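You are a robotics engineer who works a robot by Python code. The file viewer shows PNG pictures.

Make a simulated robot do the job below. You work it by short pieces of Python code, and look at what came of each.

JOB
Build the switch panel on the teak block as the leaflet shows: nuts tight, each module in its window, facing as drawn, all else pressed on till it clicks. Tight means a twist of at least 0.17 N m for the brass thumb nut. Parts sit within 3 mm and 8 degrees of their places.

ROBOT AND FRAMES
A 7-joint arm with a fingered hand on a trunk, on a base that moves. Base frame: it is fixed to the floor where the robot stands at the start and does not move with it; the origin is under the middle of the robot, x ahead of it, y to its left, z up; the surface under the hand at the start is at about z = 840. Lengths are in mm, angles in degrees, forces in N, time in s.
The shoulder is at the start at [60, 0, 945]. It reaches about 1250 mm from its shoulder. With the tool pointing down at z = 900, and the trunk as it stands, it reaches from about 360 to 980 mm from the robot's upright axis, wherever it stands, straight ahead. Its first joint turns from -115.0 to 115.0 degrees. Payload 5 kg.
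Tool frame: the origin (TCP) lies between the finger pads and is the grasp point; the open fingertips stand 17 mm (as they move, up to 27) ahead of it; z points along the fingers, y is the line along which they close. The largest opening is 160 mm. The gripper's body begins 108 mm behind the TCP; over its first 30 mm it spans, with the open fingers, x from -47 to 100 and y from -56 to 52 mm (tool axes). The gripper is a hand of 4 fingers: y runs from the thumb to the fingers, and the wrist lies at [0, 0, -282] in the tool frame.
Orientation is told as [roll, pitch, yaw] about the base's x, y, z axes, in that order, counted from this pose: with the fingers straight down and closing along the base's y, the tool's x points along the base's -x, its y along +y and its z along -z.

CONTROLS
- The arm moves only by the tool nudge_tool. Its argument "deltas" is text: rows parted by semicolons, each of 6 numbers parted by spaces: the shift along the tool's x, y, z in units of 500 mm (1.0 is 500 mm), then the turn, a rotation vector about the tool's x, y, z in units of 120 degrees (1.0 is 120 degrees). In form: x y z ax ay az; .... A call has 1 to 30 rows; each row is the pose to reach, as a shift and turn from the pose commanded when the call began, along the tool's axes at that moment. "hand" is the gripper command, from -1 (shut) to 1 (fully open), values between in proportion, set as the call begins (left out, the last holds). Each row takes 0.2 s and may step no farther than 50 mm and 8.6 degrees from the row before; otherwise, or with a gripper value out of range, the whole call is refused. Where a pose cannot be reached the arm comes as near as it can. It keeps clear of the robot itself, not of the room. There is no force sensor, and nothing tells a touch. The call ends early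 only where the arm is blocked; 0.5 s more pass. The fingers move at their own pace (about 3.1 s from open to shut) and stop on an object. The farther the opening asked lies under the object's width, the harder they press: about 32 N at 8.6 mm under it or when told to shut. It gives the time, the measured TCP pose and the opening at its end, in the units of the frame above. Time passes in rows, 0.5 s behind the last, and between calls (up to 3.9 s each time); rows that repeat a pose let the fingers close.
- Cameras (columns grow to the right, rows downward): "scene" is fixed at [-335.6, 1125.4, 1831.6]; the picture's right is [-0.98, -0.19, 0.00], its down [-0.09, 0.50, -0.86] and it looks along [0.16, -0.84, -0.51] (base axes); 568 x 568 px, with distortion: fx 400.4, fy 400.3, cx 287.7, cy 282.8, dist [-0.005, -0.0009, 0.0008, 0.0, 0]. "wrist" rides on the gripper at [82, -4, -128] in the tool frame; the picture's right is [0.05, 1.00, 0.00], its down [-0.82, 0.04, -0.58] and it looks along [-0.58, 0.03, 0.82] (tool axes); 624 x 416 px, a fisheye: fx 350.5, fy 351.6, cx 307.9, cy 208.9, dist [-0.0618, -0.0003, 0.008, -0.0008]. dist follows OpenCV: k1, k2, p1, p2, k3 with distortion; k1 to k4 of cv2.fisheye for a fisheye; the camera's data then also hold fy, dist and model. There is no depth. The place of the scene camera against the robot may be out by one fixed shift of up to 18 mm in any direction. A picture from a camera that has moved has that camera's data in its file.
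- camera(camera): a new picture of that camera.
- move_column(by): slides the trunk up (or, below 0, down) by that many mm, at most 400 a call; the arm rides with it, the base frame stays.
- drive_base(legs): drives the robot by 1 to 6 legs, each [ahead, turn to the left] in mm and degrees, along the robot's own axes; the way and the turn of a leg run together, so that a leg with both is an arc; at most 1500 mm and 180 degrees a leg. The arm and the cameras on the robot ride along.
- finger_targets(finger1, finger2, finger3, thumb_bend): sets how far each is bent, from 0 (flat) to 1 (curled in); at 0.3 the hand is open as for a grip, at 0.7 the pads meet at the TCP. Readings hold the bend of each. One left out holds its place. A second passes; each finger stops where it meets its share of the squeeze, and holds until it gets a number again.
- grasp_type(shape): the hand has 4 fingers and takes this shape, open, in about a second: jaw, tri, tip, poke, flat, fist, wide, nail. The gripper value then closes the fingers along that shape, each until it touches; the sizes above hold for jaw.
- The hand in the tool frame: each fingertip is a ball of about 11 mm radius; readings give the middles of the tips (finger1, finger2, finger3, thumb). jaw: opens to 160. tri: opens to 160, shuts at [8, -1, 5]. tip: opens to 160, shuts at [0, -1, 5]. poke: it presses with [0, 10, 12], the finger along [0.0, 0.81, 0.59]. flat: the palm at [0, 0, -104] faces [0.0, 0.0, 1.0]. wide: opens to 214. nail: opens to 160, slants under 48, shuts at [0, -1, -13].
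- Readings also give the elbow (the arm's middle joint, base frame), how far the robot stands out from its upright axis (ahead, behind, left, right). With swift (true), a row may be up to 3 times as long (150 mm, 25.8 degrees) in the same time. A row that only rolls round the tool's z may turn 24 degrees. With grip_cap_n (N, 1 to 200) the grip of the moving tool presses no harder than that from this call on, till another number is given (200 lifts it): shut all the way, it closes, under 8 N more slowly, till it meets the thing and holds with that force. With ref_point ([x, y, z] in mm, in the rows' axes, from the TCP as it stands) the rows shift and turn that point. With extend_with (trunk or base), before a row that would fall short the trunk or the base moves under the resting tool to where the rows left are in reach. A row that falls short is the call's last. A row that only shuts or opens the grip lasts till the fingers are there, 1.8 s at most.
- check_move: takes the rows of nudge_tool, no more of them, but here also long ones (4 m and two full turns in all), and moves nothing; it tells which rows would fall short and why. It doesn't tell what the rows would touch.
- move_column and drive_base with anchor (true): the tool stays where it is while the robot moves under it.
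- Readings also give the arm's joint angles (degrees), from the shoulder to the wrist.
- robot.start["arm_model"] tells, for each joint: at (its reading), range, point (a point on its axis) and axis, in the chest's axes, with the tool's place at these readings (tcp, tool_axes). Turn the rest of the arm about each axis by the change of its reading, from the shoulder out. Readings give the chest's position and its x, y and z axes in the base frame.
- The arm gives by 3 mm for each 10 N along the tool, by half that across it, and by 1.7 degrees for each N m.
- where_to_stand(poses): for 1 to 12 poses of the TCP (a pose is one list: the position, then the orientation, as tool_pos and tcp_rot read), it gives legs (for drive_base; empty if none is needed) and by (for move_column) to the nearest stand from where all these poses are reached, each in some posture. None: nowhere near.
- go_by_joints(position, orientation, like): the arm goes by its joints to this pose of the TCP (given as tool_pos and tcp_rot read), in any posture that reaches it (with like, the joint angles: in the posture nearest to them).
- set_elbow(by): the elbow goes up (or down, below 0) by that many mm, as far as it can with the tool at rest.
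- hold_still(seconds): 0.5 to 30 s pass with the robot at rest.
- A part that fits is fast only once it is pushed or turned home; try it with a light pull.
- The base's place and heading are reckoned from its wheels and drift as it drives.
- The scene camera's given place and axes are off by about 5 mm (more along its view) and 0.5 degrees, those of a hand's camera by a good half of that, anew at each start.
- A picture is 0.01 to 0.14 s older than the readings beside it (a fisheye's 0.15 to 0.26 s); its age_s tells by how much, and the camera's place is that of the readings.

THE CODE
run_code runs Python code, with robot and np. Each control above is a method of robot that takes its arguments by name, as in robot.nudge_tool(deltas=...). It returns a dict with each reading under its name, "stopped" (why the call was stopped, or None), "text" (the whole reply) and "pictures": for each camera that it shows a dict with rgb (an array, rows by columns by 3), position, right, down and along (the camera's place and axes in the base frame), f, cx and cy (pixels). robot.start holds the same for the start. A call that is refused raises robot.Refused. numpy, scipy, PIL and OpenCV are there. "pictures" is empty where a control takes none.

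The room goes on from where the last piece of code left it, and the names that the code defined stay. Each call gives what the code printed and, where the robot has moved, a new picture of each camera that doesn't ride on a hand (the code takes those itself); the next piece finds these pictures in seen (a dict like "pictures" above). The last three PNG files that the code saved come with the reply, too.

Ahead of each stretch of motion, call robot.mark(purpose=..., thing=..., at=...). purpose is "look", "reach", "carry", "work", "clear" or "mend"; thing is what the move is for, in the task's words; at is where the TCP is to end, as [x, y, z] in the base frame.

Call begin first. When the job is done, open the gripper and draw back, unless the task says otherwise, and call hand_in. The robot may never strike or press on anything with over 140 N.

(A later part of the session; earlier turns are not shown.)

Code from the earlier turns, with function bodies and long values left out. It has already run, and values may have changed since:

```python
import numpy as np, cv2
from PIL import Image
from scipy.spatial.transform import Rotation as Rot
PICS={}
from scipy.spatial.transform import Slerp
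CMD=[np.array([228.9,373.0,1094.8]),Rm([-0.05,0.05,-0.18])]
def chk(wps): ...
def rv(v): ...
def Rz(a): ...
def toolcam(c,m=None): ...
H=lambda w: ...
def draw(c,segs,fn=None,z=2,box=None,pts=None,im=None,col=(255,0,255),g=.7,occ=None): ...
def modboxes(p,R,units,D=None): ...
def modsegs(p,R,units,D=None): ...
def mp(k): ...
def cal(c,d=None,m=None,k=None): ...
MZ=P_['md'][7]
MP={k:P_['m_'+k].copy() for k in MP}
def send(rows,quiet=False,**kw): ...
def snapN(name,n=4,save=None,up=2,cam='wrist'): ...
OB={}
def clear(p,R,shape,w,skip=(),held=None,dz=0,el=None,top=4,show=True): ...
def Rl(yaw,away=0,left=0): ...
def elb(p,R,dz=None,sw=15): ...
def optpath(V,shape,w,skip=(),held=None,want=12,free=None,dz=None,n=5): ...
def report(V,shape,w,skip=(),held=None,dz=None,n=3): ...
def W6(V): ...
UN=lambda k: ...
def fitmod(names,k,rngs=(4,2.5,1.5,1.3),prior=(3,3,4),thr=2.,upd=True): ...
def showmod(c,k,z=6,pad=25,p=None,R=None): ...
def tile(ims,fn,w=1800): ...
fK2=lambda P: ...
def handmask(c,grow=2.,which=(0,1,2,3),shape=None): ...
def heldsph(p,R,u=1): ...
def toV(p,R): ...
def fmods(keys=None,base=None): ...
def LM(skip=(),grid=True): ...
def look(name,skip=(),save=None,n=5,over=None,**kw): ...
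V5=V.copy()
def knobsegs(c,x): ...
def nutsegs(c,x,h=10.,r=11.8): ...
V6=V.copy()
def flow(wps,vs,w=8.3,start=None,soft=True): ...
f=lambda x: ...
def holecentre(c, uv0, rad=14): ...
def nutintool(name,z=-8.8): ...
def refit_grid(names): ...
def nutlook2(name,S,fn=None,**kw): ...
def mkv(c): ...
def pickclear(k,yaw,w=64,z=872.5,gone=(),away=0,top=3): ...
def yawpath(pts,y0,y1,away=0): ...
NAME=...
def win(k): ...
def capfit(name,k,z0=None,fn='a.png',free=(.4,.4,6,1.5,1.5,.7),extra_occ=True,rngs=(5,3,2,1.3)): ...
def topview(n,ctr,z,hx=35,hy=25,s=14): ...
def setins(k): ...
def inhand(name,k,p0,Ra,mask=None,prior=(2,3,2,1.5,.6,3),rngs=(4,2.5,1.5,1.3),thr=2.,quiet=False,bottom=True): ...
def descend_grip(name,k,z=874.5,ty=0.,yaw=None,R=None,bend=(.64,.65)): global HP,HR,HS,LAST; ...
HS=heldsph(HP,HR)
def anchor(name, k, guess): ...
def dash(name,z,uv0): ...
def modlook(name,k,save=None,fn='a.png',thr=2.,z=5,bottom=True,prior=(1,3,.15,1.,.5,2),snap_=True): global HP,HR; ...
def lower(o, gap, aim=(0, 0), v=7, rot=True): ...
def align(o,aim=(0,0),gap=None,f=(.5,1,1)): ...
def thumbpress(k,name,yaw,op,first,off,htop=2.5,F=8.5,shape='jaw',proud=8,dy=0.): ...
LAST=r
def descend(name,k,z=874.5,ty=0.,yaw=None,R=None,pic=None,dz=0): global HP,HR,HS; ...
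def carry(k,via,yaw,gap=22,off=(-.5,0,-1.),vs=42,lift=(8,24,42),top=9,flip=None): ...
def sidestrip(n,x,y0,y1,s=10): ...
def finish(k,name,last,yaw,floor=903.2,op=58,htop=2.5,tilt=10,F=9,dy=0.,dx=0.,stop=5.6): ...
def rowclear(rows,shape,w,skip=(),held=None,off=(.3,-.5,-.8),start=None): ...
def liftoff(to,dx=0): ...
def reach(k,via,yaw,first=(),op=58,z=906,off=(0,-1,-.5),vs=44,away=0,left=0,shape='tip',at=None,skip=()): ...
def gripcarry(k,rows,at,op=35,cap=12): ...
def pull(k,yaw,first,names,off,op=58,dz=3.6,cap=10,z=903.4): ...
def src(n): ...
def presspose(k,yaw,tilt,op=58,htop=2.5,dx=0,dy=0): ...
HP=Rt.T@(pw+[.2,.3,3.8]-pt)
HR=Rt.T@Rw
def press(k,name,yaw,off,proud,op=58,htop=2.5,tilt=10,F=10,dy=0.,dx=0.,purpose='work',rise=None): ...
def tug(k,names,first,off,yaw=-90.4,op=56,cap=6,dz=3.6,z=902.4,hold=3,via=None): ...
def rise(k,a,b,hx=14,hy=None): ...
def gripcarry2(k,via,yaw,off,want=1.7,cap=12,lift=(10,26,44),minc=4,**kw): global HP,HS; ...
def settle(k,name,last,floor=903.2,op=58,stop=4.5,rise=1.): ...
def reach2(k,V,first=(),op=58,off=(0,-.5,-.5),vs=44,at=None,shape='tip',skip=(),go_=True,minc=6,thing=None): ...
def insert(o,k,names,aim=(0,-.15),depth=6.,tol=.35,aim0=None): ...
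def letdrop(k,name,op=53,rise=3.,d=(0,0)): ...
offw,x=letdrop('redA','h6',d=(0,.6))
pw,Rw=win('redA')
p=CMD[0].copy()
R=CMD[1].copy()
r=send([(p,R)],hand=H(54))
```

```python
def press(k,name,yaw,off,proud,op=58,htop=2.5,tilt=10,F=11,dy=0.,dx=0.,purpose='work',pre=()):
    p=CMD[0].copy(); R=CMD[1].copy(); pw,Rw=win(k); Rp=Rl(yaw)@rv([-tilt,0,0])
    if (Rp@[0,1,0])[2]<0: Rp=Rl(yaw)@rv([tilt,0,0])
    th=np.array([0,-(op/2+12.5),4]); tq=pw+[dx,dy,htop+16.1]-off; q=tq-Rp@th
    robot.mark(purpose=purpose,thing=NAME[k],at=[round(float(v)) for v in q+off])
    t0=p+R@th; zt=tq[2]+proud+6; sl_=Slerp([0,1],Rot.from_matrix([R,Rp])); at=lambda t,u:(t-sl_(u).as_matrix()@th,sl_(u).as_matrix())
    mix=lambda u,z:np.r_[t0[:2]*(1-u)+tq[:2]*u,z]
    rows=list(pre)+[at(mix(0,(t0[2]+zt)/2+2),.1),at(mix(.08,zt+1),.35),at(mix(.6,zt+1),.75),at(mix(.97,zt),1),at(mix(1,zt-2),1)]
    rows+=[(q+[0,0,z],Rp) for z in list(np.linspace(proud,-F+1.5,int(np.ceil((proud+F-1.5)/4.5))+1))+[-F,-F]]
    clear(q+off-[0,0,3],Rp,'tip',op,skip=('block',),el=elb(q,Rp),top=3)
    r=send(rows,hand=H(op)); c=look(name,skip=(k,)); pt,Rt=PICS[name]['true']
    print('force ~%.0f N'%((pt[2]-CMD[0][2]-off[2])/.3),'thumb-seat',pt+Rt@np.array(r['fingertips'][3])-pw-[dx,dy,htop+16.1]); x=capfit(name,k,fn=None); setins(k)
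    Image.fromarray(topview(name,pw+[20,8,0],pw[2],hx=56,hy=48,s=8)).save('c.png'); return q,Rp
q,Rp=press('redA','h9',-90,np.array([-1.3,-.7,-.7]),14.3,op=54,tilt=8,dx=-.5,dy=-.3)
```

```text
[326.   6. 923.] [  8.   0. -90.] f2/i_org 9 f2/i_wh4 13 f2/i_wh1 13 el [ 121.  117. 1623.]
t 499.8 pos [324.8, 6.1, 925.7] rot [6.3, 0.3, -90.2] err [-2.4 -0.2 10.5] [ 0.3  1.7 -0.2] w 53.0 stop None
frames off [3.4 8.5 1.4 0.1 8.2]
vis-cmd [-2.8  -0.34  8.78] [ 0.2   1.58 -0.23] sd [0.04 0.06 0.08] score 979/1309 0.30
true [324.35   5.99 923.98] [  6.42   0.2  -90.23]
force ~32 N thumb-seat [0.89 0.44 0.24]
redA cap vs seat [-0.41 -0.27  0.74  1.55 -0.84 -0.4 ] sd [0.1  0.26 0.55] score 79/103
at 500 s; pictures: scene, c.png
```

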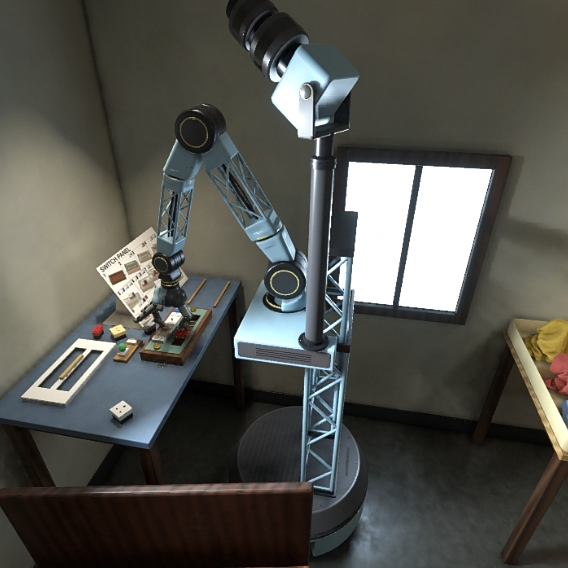

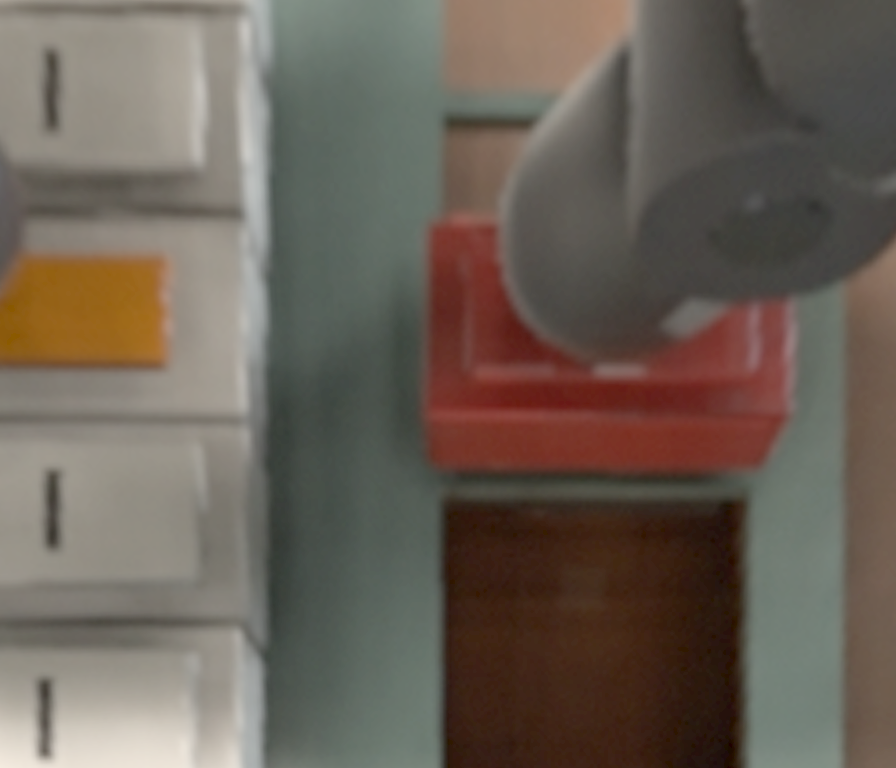

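```python
def liftoff2(d):
    p=CMD[0].copy(); R=CMD[1].copy(); d=np.r_[d,0]/np.linalg.norm(d)
    return [(p+[0,0,7],R),(p+[0,0,17]+d*.5,R),(p+[0,0,25]+d*12,R)]
first=liftoff2([0,1])
V=[(322,120,948,-120,0,0),(325,250,940,-164,0,0),(329,350,922,-199,0,0),(329.9,373.5,907,-206.6,0,0)]
rows=reach2('sock',V,first,go_=False); chk(rows)
r=reach2('sock',V,first,off=(1,1,-.4))
c=look('i1',skip=('sock',),save='a.png'); fitmod(['i1'],'sock')
Image.fromarray(topview('i1',np.r_[MP['sock'][:2],0],MZ,hx=50,hy=50,s=8)).save('b.png')
```

```text
rows 16 least clearance 16.5 ('th', 'i_redA') at [327.  22. 940.]
every row is in reach
fingertips at the last pose, as now bent (base frame): [[301.0, 251.0, 920.0], [313.0, 340.0, 901.0], [247.0, 276.0, 922.0], [346.0, 406.0, 904.0]]
rows 16 least clearance 16.7 ('f2', 'sock') at [330. 373. 907.]
t 504.1 pos [328.5, 371.9, 907.2] rot [0.0, 0.0, 153.4] err [-0.4 -0.6 -0.2] [ 0.  0. -0.] w 58.0 stop None
numpy/_core/fromnumeric.py:3860: RuntimeWarning: Mean of empty slice.
  return _methods._mean(a, axis=axis, dtype=dtype,
numpy/_core/_methods.py:144: RuntimeWarning: invalid value encountered in scalar divide
  ret = ret.dtype.type(ret / rcount)
vis-cmd [-0.47 -1.3   0.07] [0.02 0.02 0.05] sd [1. 1. 1.] score 0/0 nan
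true [328.43 371.2  907.47] [ -0.01  -0.02 153.45]
n,med|r| [(88, 0.29)]
sock [ 329.62  373.31 -116.73] [0.09 0.16 0.19]
at 504 s; pictures: scene, a.png, b.png
```

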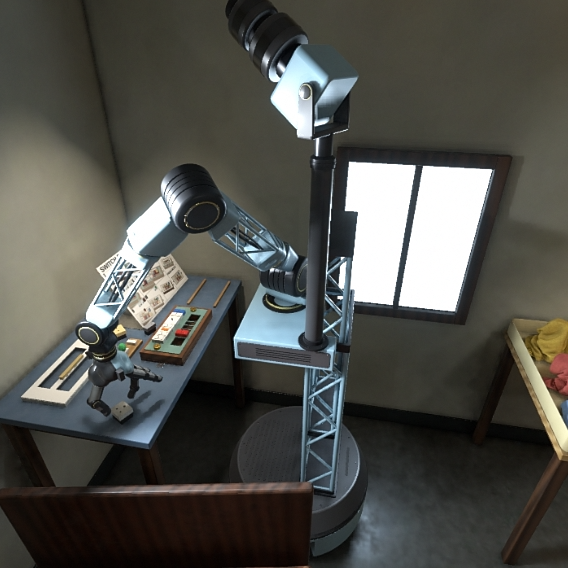

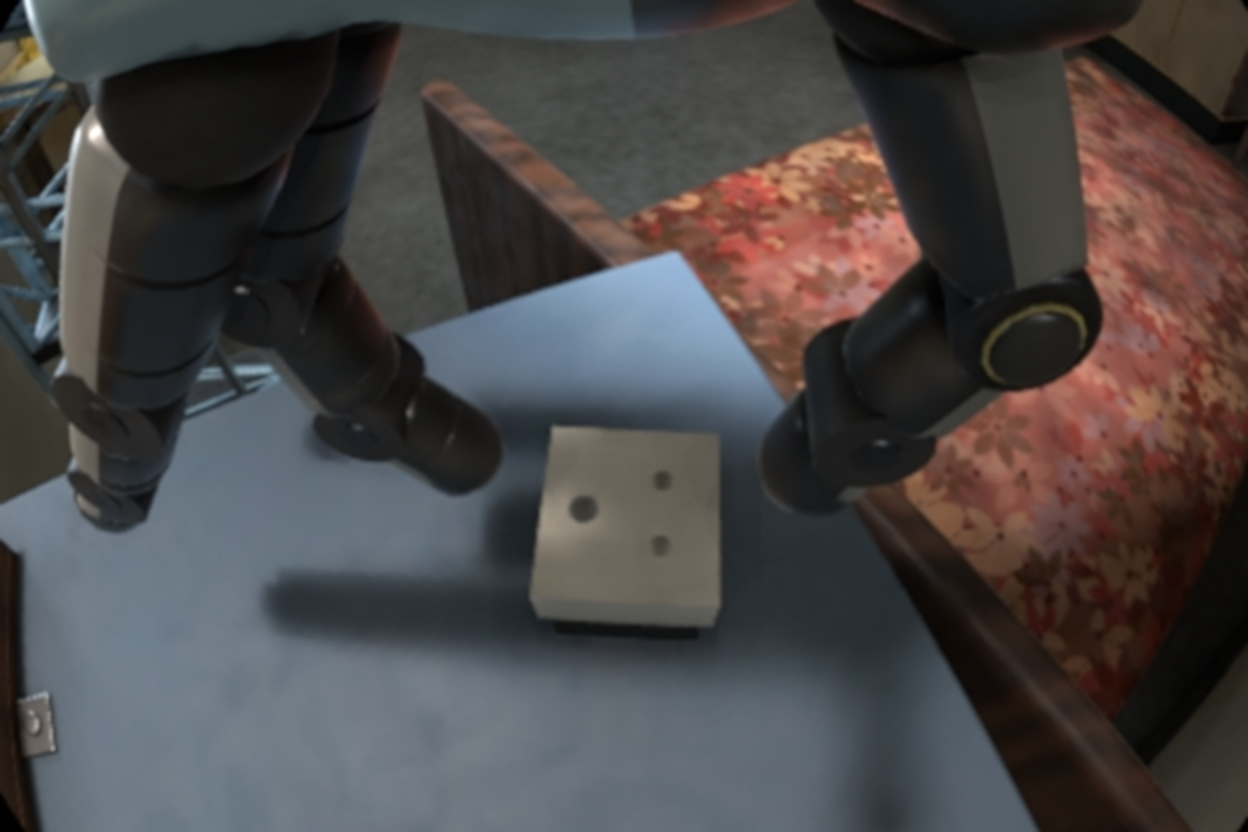

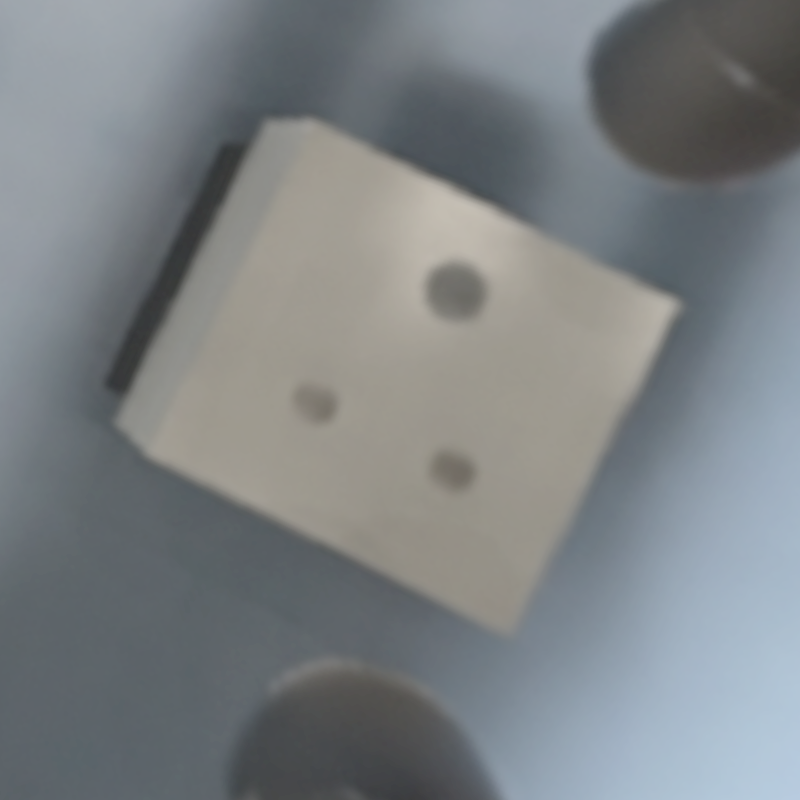

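```python
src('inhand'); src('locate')
def relfit(name,k,HP0=None,HR0=None,prior=(4,4,5,.4,.4,2)):
    cc=PICS[name]; pt,Rt=cc['true']; pm,Rmod=mp(k)
    HP0=Rt.T@(pm-pt) if HP0 is None else HP0; HR0=Rt.T@Rmod if HR0 is None else HR0
    return inhand(name,k,HP0,HR0,handmask(cc),prior=prior)
hp,hr,_=relfit('i1','sock'); hp,hr,_=relfit('i1','sock',hp,hr); print(hp)
draw(toolcam(PICS['i1']),modsegs(hp,hr,2),'a.png',z=5,box=(480,380,780,680),occ=modboxes(hp,hr,2))
```

```text
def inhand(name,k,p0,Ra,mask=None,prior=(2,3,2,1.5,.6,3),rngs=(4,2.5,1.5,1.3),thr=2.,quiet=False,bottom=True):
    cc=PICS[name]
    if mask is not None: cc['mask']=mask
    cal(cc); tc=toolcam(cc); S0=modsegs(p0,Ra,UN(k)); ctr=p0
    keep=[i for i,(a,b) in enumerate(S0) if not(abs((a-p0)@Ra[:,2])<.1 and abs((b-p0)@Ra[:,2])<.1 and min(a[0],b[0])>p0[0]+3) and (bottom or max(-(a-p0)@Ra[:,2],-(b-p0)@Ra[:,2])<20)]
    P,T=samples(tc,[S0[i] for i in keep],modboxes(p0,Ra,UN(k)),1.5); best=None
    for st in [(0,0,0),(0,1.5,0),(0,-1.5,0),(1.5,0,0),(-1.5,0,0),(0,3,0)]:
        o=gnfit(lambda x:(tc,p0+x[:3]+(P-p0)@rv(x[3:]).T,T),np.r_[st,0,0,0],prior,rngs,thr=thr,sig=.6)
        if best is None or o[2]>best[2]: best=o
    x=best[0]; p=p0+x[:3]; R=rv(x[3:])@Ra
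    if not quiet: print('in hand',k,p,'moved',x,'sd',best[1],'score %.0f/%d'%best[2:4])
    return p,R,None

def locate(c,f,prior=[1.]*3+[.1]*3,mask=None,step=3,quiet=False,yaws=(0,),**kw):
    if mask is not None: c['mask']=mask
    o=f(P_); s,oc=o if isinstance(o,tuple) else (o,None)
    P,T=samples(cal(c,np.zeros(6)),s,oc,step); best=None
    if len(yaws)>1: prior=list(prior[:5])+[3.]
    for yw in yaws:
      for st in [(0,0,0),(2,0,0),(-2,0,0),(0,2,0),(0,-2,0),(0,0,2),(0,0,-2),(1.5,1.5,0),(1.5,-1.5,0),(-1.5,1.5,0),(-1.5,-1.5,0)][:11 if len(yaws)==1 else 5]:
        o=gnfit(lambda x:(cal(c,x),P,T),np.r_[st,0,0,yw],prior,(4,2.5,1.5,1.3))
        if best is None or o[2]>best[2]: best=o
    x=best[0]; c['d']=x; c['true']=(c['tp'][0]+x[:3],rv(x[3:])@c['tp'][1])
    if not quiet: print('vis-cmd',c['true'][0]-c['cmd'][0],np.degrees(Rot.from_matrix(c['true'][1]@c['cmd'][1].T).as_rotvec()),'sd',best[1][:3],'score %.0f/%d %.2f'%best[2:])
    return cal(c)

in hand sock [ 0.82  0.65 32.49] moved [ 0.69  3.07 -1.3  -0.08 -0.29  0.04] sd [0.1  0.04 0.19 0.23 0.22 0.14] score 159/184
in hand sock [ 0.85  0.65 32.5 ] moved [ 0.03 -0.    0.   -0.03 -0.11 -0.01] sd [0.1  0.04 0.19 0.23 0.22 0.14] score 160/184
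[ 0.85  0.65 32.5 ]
at 504 s; pictures: a.png
```

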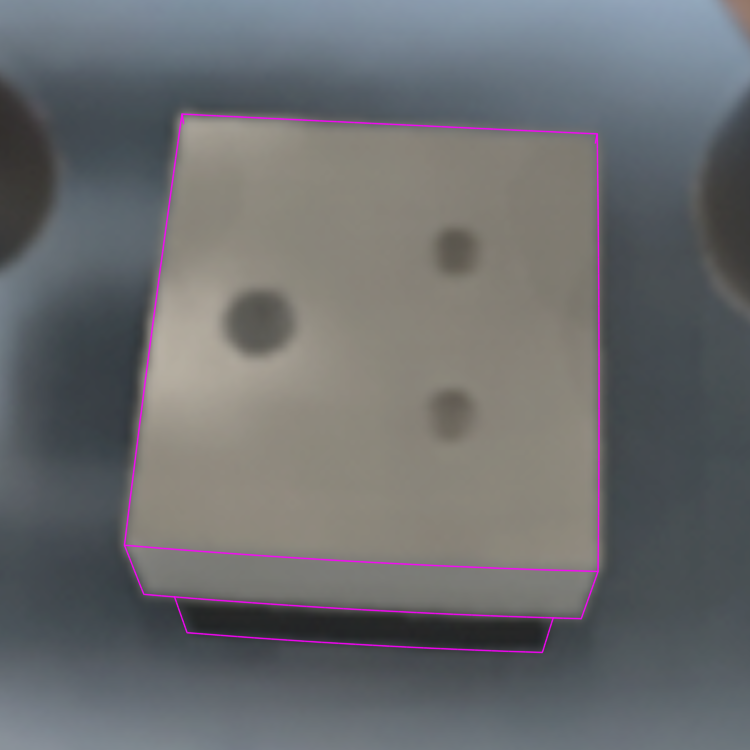

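```python
def descend_rel(k,hp,hr,pic,want=(0,0,2.7),R=None):
    global HP,HR,HS
    p=CMD[0].copy(); Ra=CMD[1].copy(); pm=p+Ra@hp; Rmod=Ra@hr
    if R is None:
        dy=(np.degrees(np.arctan2(Rmod[1,0],Rmod[0,0]))-np.degrees(np.arctan2(Ra[1,1],Ra[0,1]))+90)%180-90; R=Rz(dy)@Ra
    q=pm-R@np.array(want); mid=np.r_[q[:2],min(p[2]-4,q[2]+24)]
    r=send(flow([(mid,R),(q,R)],[14,11])); cc=snapN(pic,5); cc['shape']=LAST['shape']; cal(cc)
    HP,HR=R.T@(pm-q),R.T@Rmod
    for i in(0,1): HP,HR,_=inhand(pic,k,HP,HR,handmask(cc),prior=(3,3,3,.4,.4,1.5),quiet=i==0)
    HS=heldsph(HP,HR,UN(k)); return r
r=descend_rel('sock',hp,hr,'i2')
viaS=[(322,325,936),(305,200,950),(290,90,951)]
rows,cl,at=carry('sock',viaS,-90,off=(-1.,-.7,.1),lift=(10,26,44),gap=20); print(at,[round(toV(*q)[3]) for q in rows])
```

```text
t 505.5 pos [328.7, 370.0, 876.7] rot [0.0, 0.0, 153.4] err [-0.7 -1.5 -0.9] [0.  0.  0.2] w 58.0 stop None
frames off [6.3 0.5 4.6 2.8 0.4]
in hand sock [ 0.01 -1.22  3.37] moved [-0.01  0.   -0.    0.01  0.05  0.  ] sd [0.09 0.04 0.14 0.21 0.2  0.12] score 154/179
rows 18 least clearance 4.4 ('held', 'i_redA') at [291.  45. 939.]
[290, 45, 906] [153, 153, 153, 157, 166, 174, -178, -170, -161, -153, -145, -137, -128, -120, -112, -104, -95, -90, -90, -90]
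at 506 s; pictures: scene
```

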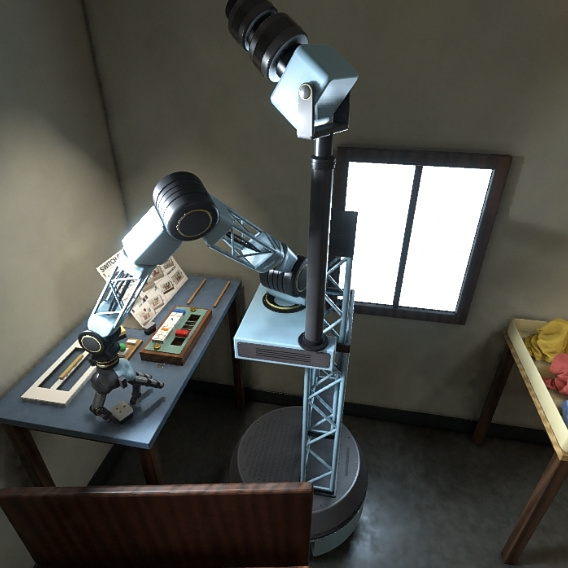

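```python
def gripcarry2(k,via,yaw,off,want=2.6,cap=12,lift=(10,26,44),minc=4,rowsfn=None,**kw):
    global HP,HS
    p,R=CMD[0].copy(),CMD[1].copy(); d=np.array([0,HP[1]-.8,HP[2]-want]); d[np.abs(d)<.9]=0
    HP=np.array([HP[0]-.5,1.3,HP[2]-d[2]]); HS=heldsph(HP,HR,UN(k)); rows,cl,at=(rowsfn or carry)(k,via,yaw,off=off,lift=lift,**kw); assert cl>minc
    robot.mark(purpose='carry',thing=NAME[k],at=at); g=p+R@d
    pre=[(g,R)]*4+[(g+[0,0,1.5],R)] if d.any() else [(p,R),(p+[0,0,1.5],R)]
    r=send(pre+rows,hand=H(35),grip_cap_n=cap); print(r['fingertips'],r['joint angles']); MP.pop(k,None); OB.pop(k,None); return r
r=gripcarry2('sock',viaS,-90,off=(-.6,-1.2,.2),want=2.4,gap=21)
o=modlook('i3','sock',save='b.png',prior=(1,1.5,.8,2.,.6,3),fn='a.png')
```

```text
rows 18 least clearance 5.4 ('held', 'i_redA') at [288.  46. 939.]
t 511.0 pos [286.8, 45.0, 938.7] rot [-0.3, 0.4, -90.4] err [-0.5 -1.  -1.3] [ 0.2  0.2 -0.2] w 42.4 stop None
[[30.2, 95.5, 4.9], [0.5, 30.6, 5.5], [-30.1, 95.6, 3.7], [0.1, -34.0, 2.9]] [-15.0, 21.3, -9.5, 141.1, 11.9, 18.5, -5.0]
frames off [1.2 5.2 1.3 5.1 0.5 0.6]
in hand sock [0.01 1.35 0.91] moved [ 0.5   0.05 -1.49  1.67  0.28  0.02] sd [0.09 0.04 0.15 0.24 0.22 0.13] score 145/177
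vis-cmd [-1.06 -0.73 -1.55] [ 0.15  0.28 -0.24] sd [0.06 0.07 0.11] score 852/1149 0.33
top-win [-0.42  0.96 40.11] bottom-win xy [-1.59  1.23] bottom over grid 20.8 angles [ 0.44  1.94 -0.26]
at 511 s; pictures: scene, b.png, a.png
```

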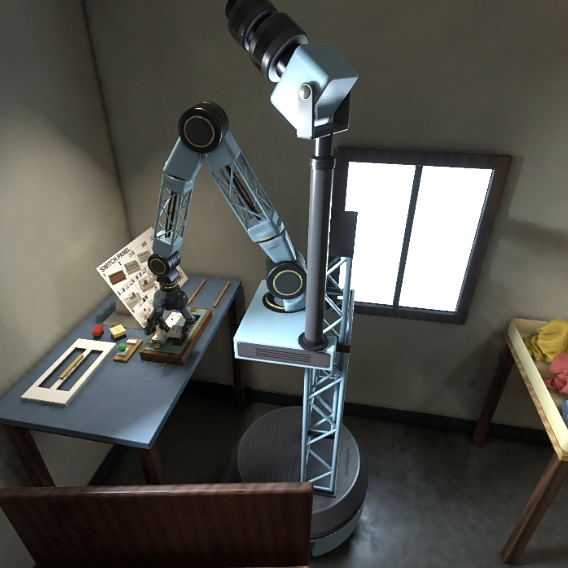

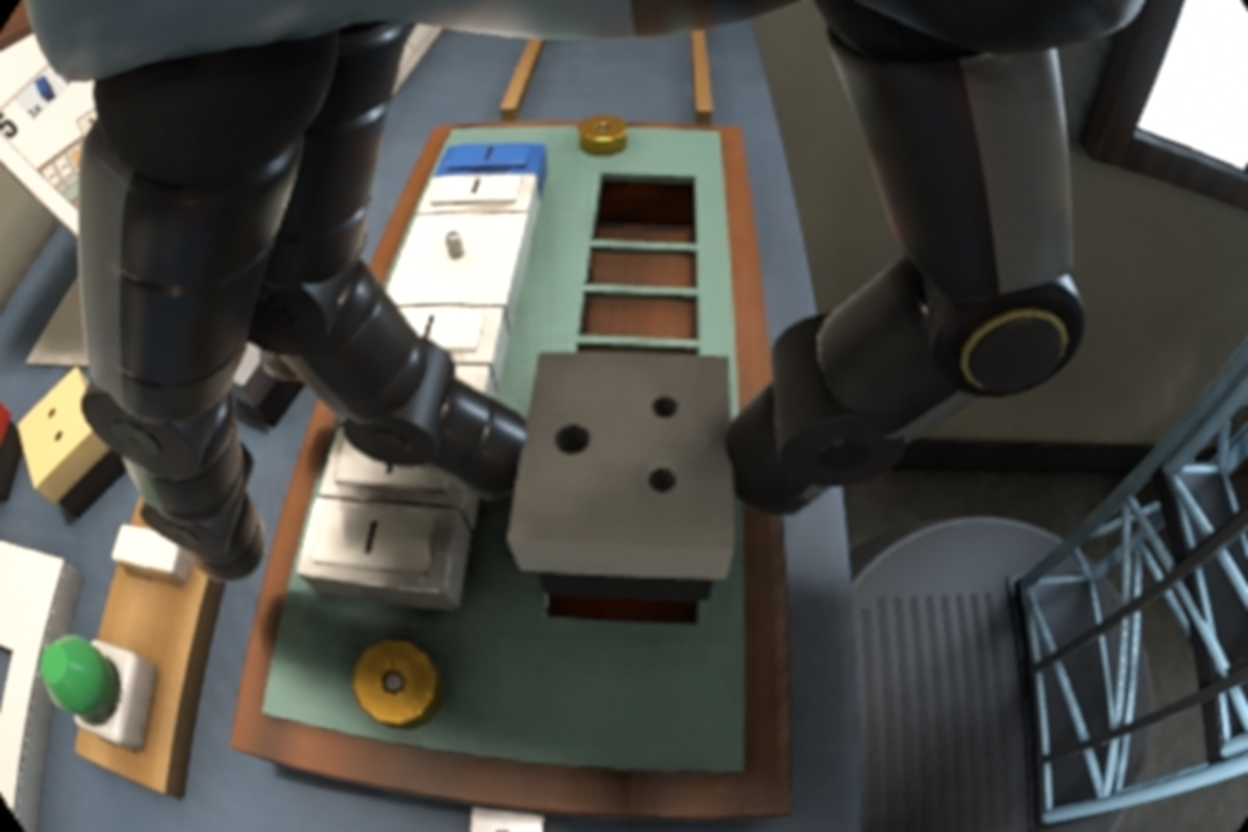

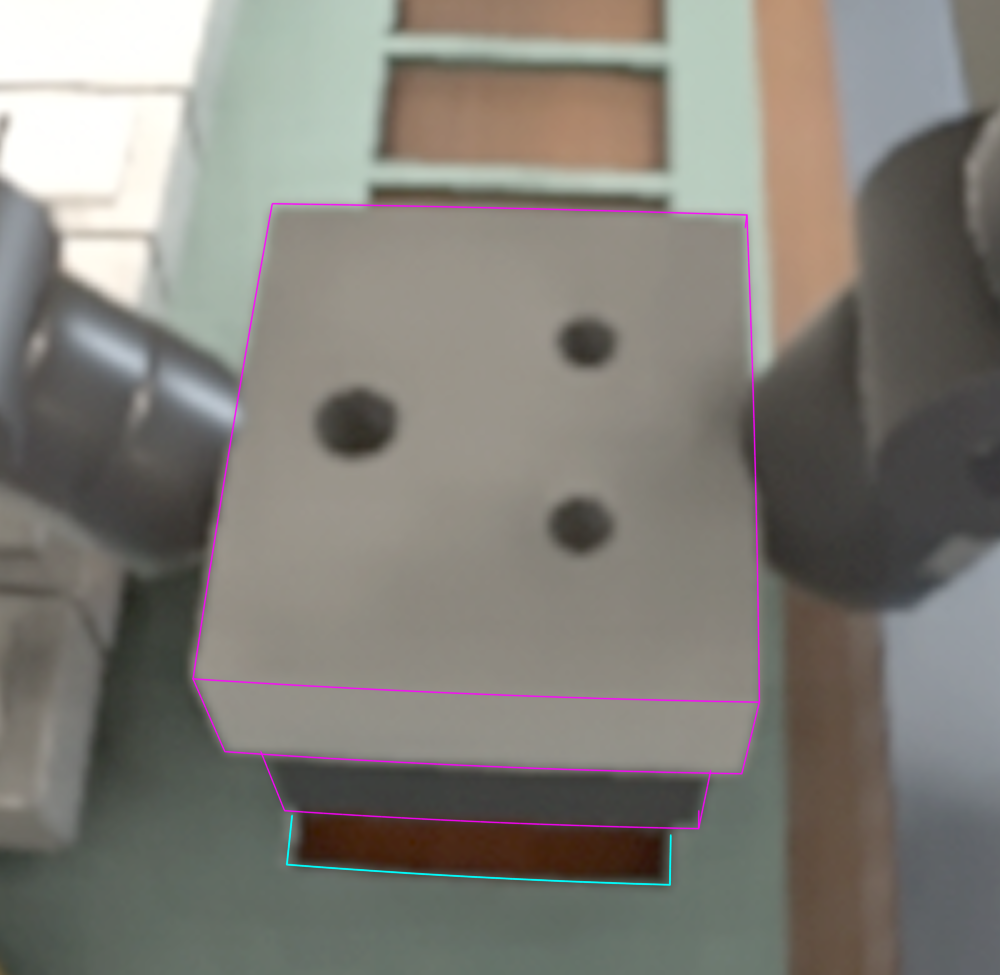

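```python
ok,o=insert(o,'sock',['i4','i5'],aim=(0,.2),aim0=(0,.3),depth=5.0)
pt,Rt=PICS['i5']['true']; clear(pt,Rt,'tipc',44,skip=('table',),el=elb(pt,Rt),top=4); print(LAST['fingertips'])
```

```text
t 512.3 pos [286.0, 43.3, 921.4] rot [1.3, -0.1, -89.9] err [-2.1 -1.9 -0.7] [-0.1 -0.   0.1] w 42.4 stop None
frames off [5.2 2.8 2.8 1.4 3.8 1.5]
in hand sock [0.05 1.33 0.78] moved [ 0.05 -0.02 -0.13 -0.11  0.04  0.01] sd [0.07 0.04 0.11 0.3  0.23 0.12] score 118/134
vis-cmd [-2.06 -0.97 -0.67] [ 0.11  0.08 -0.04] sd [0.06 0.06 0.1 ] score 846/1166 0.35
top-win [-0.67 -0.02 23.21] bottom-win xy [-0.83  0.11] bottom over grid 3.8 angles [0.21 0.27 0.2 ]
t 513.7 pos [287.1, 43.2, 912.9] rot [1.3, -0.1, -90.0] err [-1.8 -2.1 -0.3] [-0.1 -0.   0.1] w 42.4 stop None
frames off [1.5 2.3 4.7 2.1 6.2 1.6]
in hand sock [0.24 1.21 0.28] moved [ 0.19 -0.12 -0.5  -0.02 -0.2   0.09] sd [0.09 0.04 0.16 0.34 0.3  0.12] score 122/136
vis-cmd [-1.52 -0.04  1.14] [0.1  0.07 0.05] sd [0.05 0.06 0.09] score 810/1126 0.35
top-win [ 0.59  1.19 16.69] bottom-win xy [0.44 1.19] bottom over grid -2.7 angles [0.   0.24 0.03]
entered True hand went down 7.0 of 8.8 slip [ 0.19 -0.12 -0.5 ]
[287.  45. 914.] [  1.   0. -90.] f3/i_org 1 f3/i_wh4 1 f1/i_wh3 2 f2/i_wh3 4 el [ 117.  140. 1618.]
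[[30.2, 95.5, 4.9], [0.2, 29.4, 5.7], [-30.1, 95.6, 3.7], [0.1, -34.0, 2.9]]
at 514 s; pictures: scene, a.png, b.png
```

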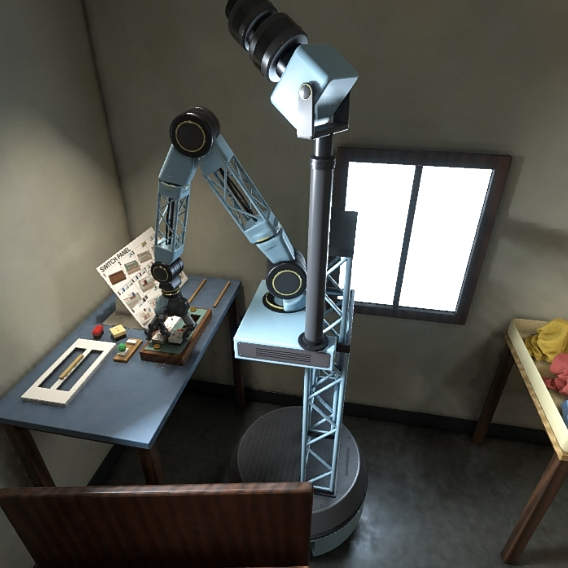

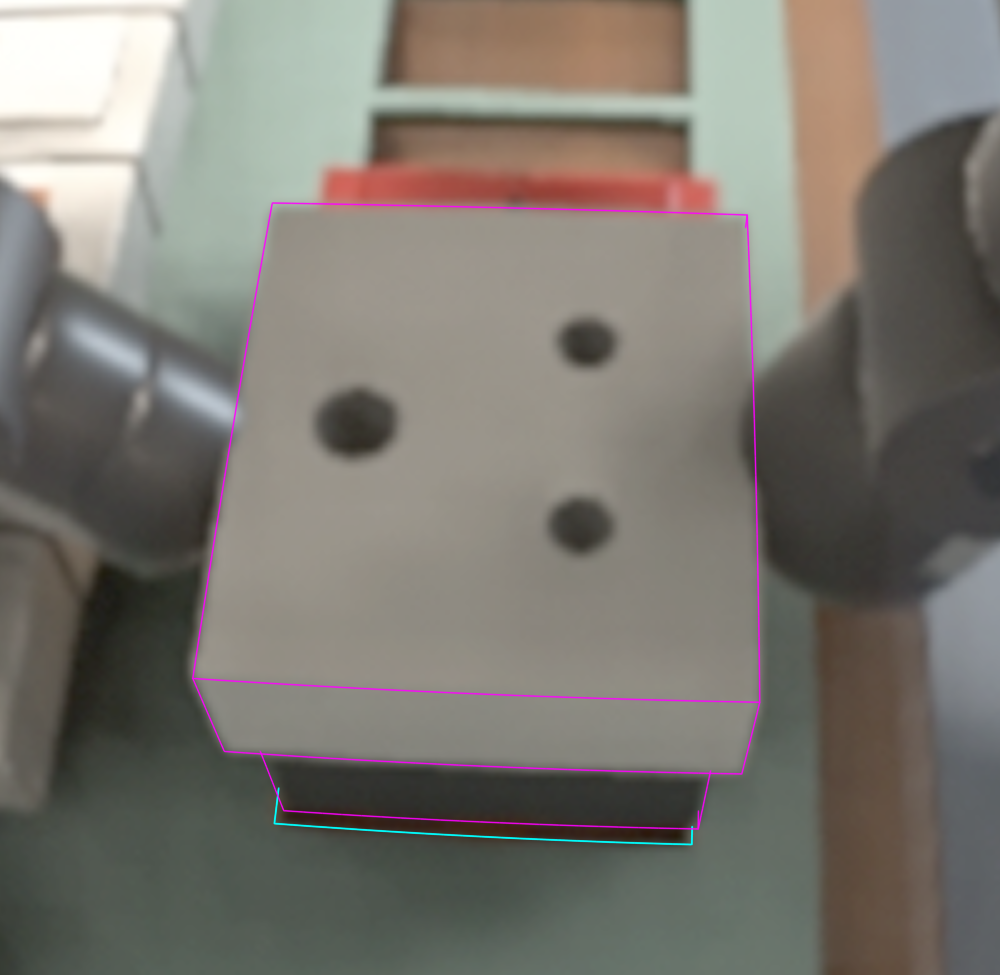

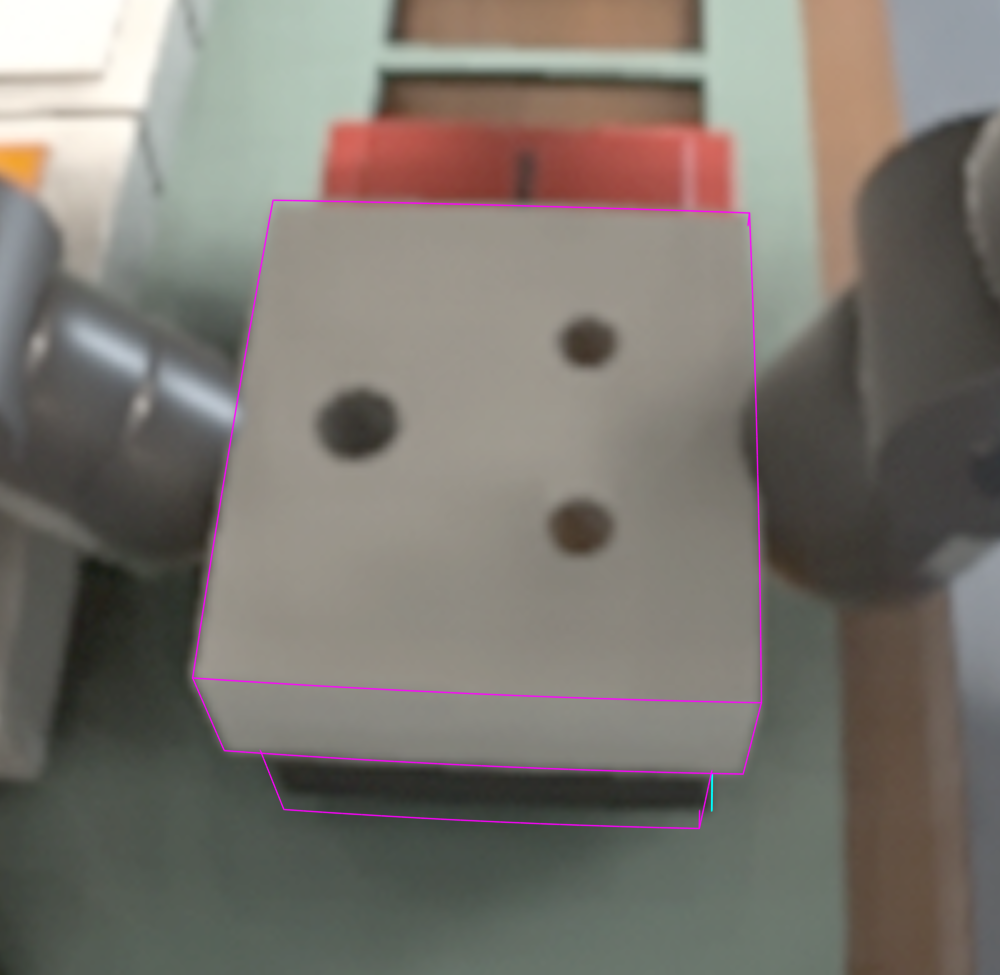

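```python
def capfit2(name,k,zs=(0,2,4,6,8,10,12,14,16,18)):
    import io,contextlib; best=None
    for z in zs:
        b=io.StringIO()
        with contextlib.redirect_stdout(b): x=capfit(name,k,z0=z,fn=None)
        s=float(b.getvalue().split('score ')[1].split('/')[0])
        if best is None or s>best[0]: best=(s,x,b.getvalue())
    print(best[2],end=''); return best[1]
def letgo(k,name,op=54,d=(0,0,0)):
    pw,Rw=win(k); p=CMD[0].copy(); R=CMD[1].copy()
    if np.any(d): r=send([(p+np.array(d)*.7,R),(p+d,R)]); p=CMD[0].copy()
    r=send([(p,R),(p,R)],hand=H(op)); c=look(name,skip=(k,)); x=capfit2(name,k); print(r['fingertips'])
    Image.fromarray(topview(name,pw+[10,4,0],pw[2],hx=46,hy=50,s=8)).save('b.png')
    return PICS[name]['true'][0]-CMD[0],x
offw,x=letgo('sock','i6',d=(-.3,-.6,-1.8)); print(offw)
```

```text
t 514.4 pos [288.7, 44.6, 911.2] rot [1.3, -0.1, -90.0] err [ 0.1 -0.1 -0.2] [-0.1 -0.   0.1] w 42.4 stop None
t 516.0 pos [288.7, 44.5, 911.3] rot [1.3, -0.1, -89.9] err [ 0.1 -0.2 -0.1] [-0.1 -0.   0.2] w 51.0 stop None
frames off [3.2 2.  0.1 9.6 2.3]
vis-cmd [-1.12 -0.97 -0.55] [0.1  0.04 0.08] sd [0.05 0.06 0.09] score 828/1159 0.36
true [287.49  43.75 910.9 ] [  1.25   0.06 -90.05]
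sock cap vs seat [0.28 0.07 2.47 0.64 0.16 0.  ] sd [0.06 0.13 0.26] score 143/158
[[30.2, 95.5, 4.9], [0.0, 33.9, 5.8], [-30.1, 95.6, 3.7], [-0.2, -37.7, 4.0]]
[-1.12 -0.97 -0.55]
at 516 s; pictures: scene, b.png
```

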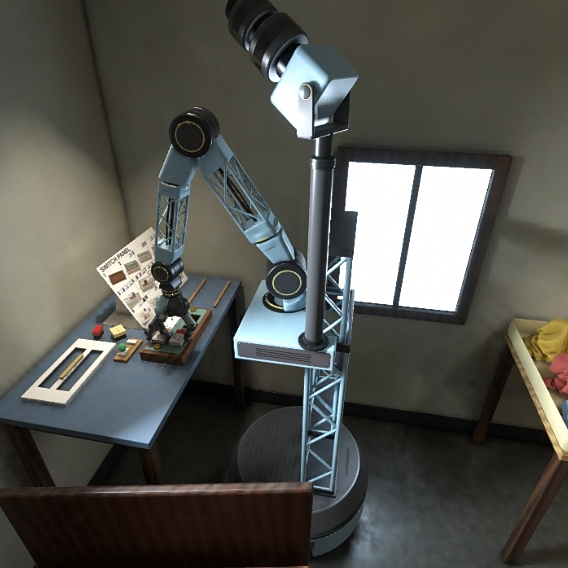

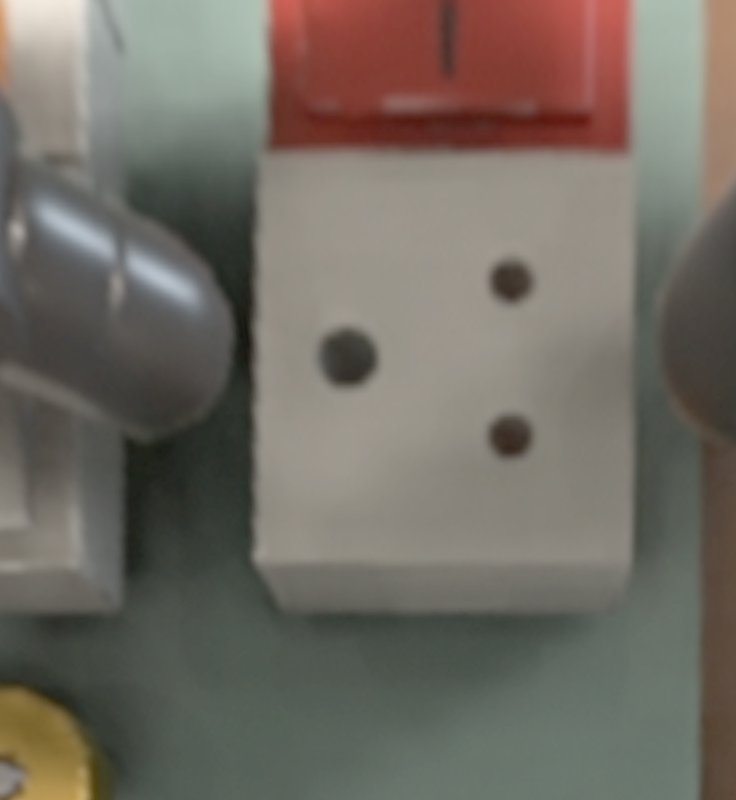

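```python
q,Rp=press('sock','i7',-90,np.array([-1.2,-.9,-.6]),3.,op=54,tilt=9,htop=0,F=11.5)
```

```text
[326.  44. 921.] [  9.   0. -90.] f2/i_wh3 8 f2/i_wh4 8 th/i_redA 15 el [ 111.  139. 1622.]
t 518.7 pos [325.7, 44.0, 922.1] rot [7.1, 0.3, -90.2] err [-1.9 -1.2  9.3] [ 0.3  1.9 -0.2] w 53.4 stop None
frames off [5.9 1.2 0.5 0.4 3.5]
vis-cmd [-3.03 -0.35  9.21] [ 0.14  1.76 -0.21] sd [0.05 0.06 0.08] score 973/1321 0.32
true [324.59  44.88 921.98] [  7.24   0.14 -90.22]
force ~33 N thumb-seat [-0.54  1.21  0.6 ]
sock cap vs seat [0.2  0.15 0.91 0.4  0.12 0.2 ] sd [0.07 0.14 0.33] score 131/142
at 519 s; pictures: scene, c.png
```

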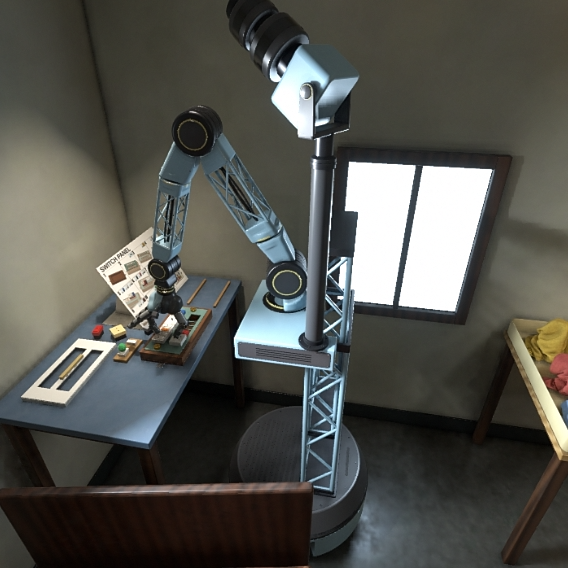

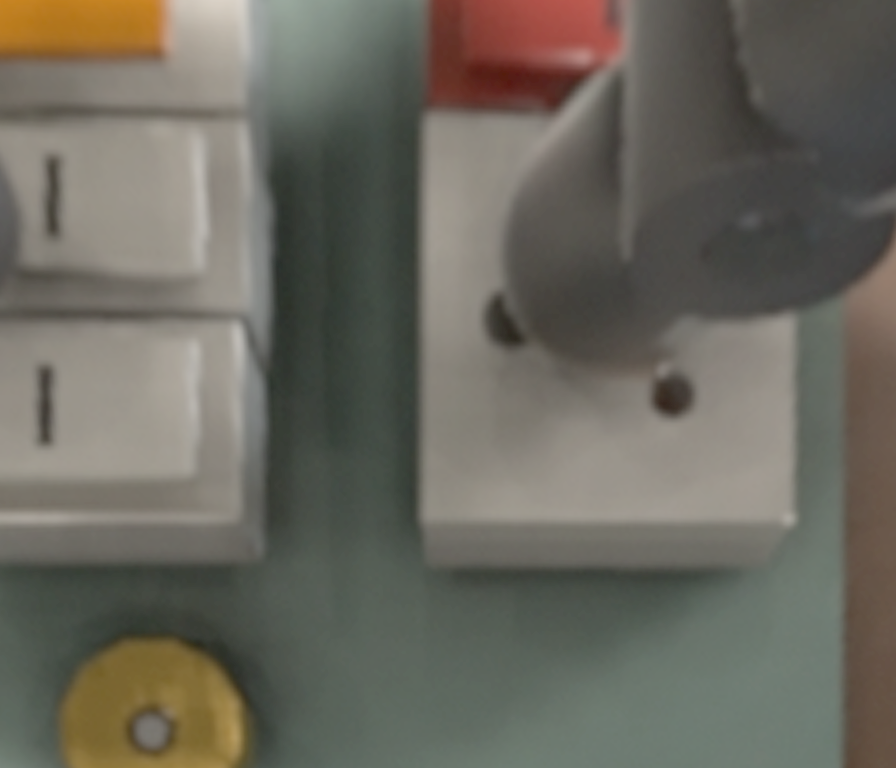

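```python
print(np.round(V5,1)); print(np.round(V6,1)); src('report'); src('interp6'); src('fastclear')
for yaw in(-6.3,):
  for aw in(0,2,3,5):
    for lf in(-2,0,2):
        R=Rl(yaw,aw,lf); p=np.array([709,-312.4,876.]); clear(p,R,'tip',58,skip=('table','black'),el=elb(p,R),top=4)
R=Rl(-6.3,3,0); clear(p,R,'tipc',44,skip=('table','black'),el=elb(p,R),top=4)
print({k:(np.round(v[0]),np.round(v[2])) for k,v in OB.items() if k in('leaf','plate','knob','black')})
```

```text
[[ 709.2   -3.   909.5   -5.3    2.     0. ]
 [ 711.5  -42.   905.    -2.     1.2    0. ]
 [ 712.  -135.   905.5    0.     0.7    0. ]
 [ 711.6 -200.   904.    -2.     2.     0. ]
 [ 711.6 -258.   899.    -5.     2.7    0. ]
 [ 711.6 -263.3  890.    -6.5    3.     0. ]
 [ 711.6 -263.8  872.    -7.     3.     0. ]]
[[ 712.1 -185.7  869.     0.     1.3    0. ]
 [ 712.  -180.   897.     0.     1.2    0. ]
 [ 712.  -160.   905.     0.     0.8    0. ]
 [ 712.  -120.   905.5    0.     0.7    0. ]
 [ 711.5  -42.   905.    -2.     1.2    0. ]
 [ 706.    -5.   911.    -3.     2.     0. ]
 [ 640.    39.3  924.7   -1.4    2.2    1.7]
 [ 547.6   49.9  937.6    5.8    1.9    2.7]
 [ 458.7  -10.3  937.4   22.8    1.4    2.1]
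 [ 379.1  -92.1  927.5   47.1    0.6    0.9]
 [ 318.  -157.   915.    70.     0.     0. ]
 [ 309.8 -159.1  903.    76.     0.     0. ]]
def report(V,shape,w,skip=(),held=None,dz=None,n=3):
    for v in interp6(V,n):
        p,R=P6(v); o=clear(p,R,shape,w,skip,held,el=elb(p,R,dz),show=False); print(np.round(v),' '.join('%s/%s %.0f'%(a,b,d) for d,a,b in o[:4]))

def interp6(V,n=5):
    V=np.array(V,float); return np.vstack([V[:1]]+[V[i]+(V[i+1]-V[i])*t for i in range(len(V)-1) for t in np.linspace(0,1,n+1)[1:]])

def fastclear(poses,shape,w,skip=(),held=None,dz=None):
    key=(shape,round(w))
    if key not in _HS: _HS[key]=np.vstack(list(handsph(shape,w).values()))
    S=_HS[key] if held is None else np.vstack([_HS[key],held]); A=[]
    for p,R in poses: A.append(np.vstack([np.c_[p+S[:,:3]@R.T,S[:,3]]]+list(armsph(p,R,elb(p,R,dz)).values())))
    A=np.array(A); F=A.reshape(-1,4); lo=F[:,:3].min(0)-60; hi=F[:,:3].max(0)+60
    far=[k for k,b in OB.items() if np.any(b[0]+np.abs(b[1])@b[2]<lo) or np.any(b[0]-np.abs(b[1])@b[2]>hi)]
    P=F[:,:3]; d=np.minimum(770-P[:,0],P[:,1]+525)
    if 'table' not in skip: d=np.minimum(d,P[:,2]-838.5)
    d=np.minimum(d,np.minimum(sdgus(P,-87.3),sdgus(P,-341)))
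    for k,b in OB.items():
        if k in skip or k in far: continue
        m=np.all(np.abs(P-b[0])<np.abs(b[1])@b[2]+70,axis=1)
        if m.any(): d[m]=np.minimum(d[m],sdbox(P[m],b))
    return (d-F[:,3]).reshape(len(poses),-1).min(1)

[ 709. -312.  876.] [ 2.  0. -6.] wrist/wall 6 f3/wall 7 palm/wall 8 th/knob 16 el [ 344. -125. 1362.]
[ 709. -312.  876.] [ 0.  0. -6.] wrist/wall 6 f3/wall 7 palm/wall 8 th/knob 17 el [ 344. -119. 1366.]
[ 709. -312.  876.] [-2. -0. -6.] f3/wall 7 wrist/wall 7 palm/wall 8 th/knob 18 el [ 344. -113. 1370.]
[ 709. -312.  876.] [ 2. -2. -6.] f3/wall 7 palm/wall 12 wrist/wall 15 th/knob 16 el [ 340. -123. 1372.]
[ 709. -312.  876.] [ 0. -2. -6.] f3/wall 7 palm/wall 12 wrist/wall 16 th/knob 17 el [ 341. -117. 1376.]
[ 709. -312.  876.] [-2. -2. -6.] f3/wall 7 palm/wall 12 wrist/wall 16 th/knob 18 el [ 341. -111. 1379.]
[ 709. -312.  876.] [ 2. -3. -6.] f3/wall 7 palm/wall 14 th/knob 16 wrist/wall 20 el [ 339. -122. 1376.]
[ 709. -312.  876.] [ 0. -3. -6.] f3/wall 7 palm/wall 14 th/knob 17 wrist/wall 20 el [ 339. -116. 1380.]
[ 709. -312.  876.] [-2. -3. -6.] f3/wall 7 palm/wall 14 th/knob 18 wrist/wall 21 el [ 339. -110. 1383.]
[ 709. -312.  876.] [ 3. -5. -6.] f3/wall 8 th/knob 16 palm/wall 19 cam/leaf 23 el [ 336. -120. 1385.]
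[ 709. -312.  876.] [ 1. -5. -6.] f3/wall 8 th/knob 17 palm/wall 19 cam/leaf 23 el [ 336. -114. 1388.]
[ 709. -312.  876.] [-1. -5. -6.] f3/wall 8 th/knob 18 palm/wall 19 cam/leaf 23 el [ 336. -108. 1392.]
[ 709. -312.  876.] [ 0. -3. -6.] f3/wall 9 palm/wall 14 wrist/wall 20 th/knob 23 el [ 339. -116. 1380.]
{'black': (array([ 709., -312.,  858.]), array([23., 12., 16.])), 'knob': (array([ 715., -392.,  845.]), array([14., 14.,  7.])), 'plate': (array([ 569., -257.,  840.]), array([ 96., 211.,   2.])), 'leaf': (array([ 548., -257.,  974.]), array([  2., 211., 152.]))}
at 519 s; pictures: none, as the robot has not moved
```

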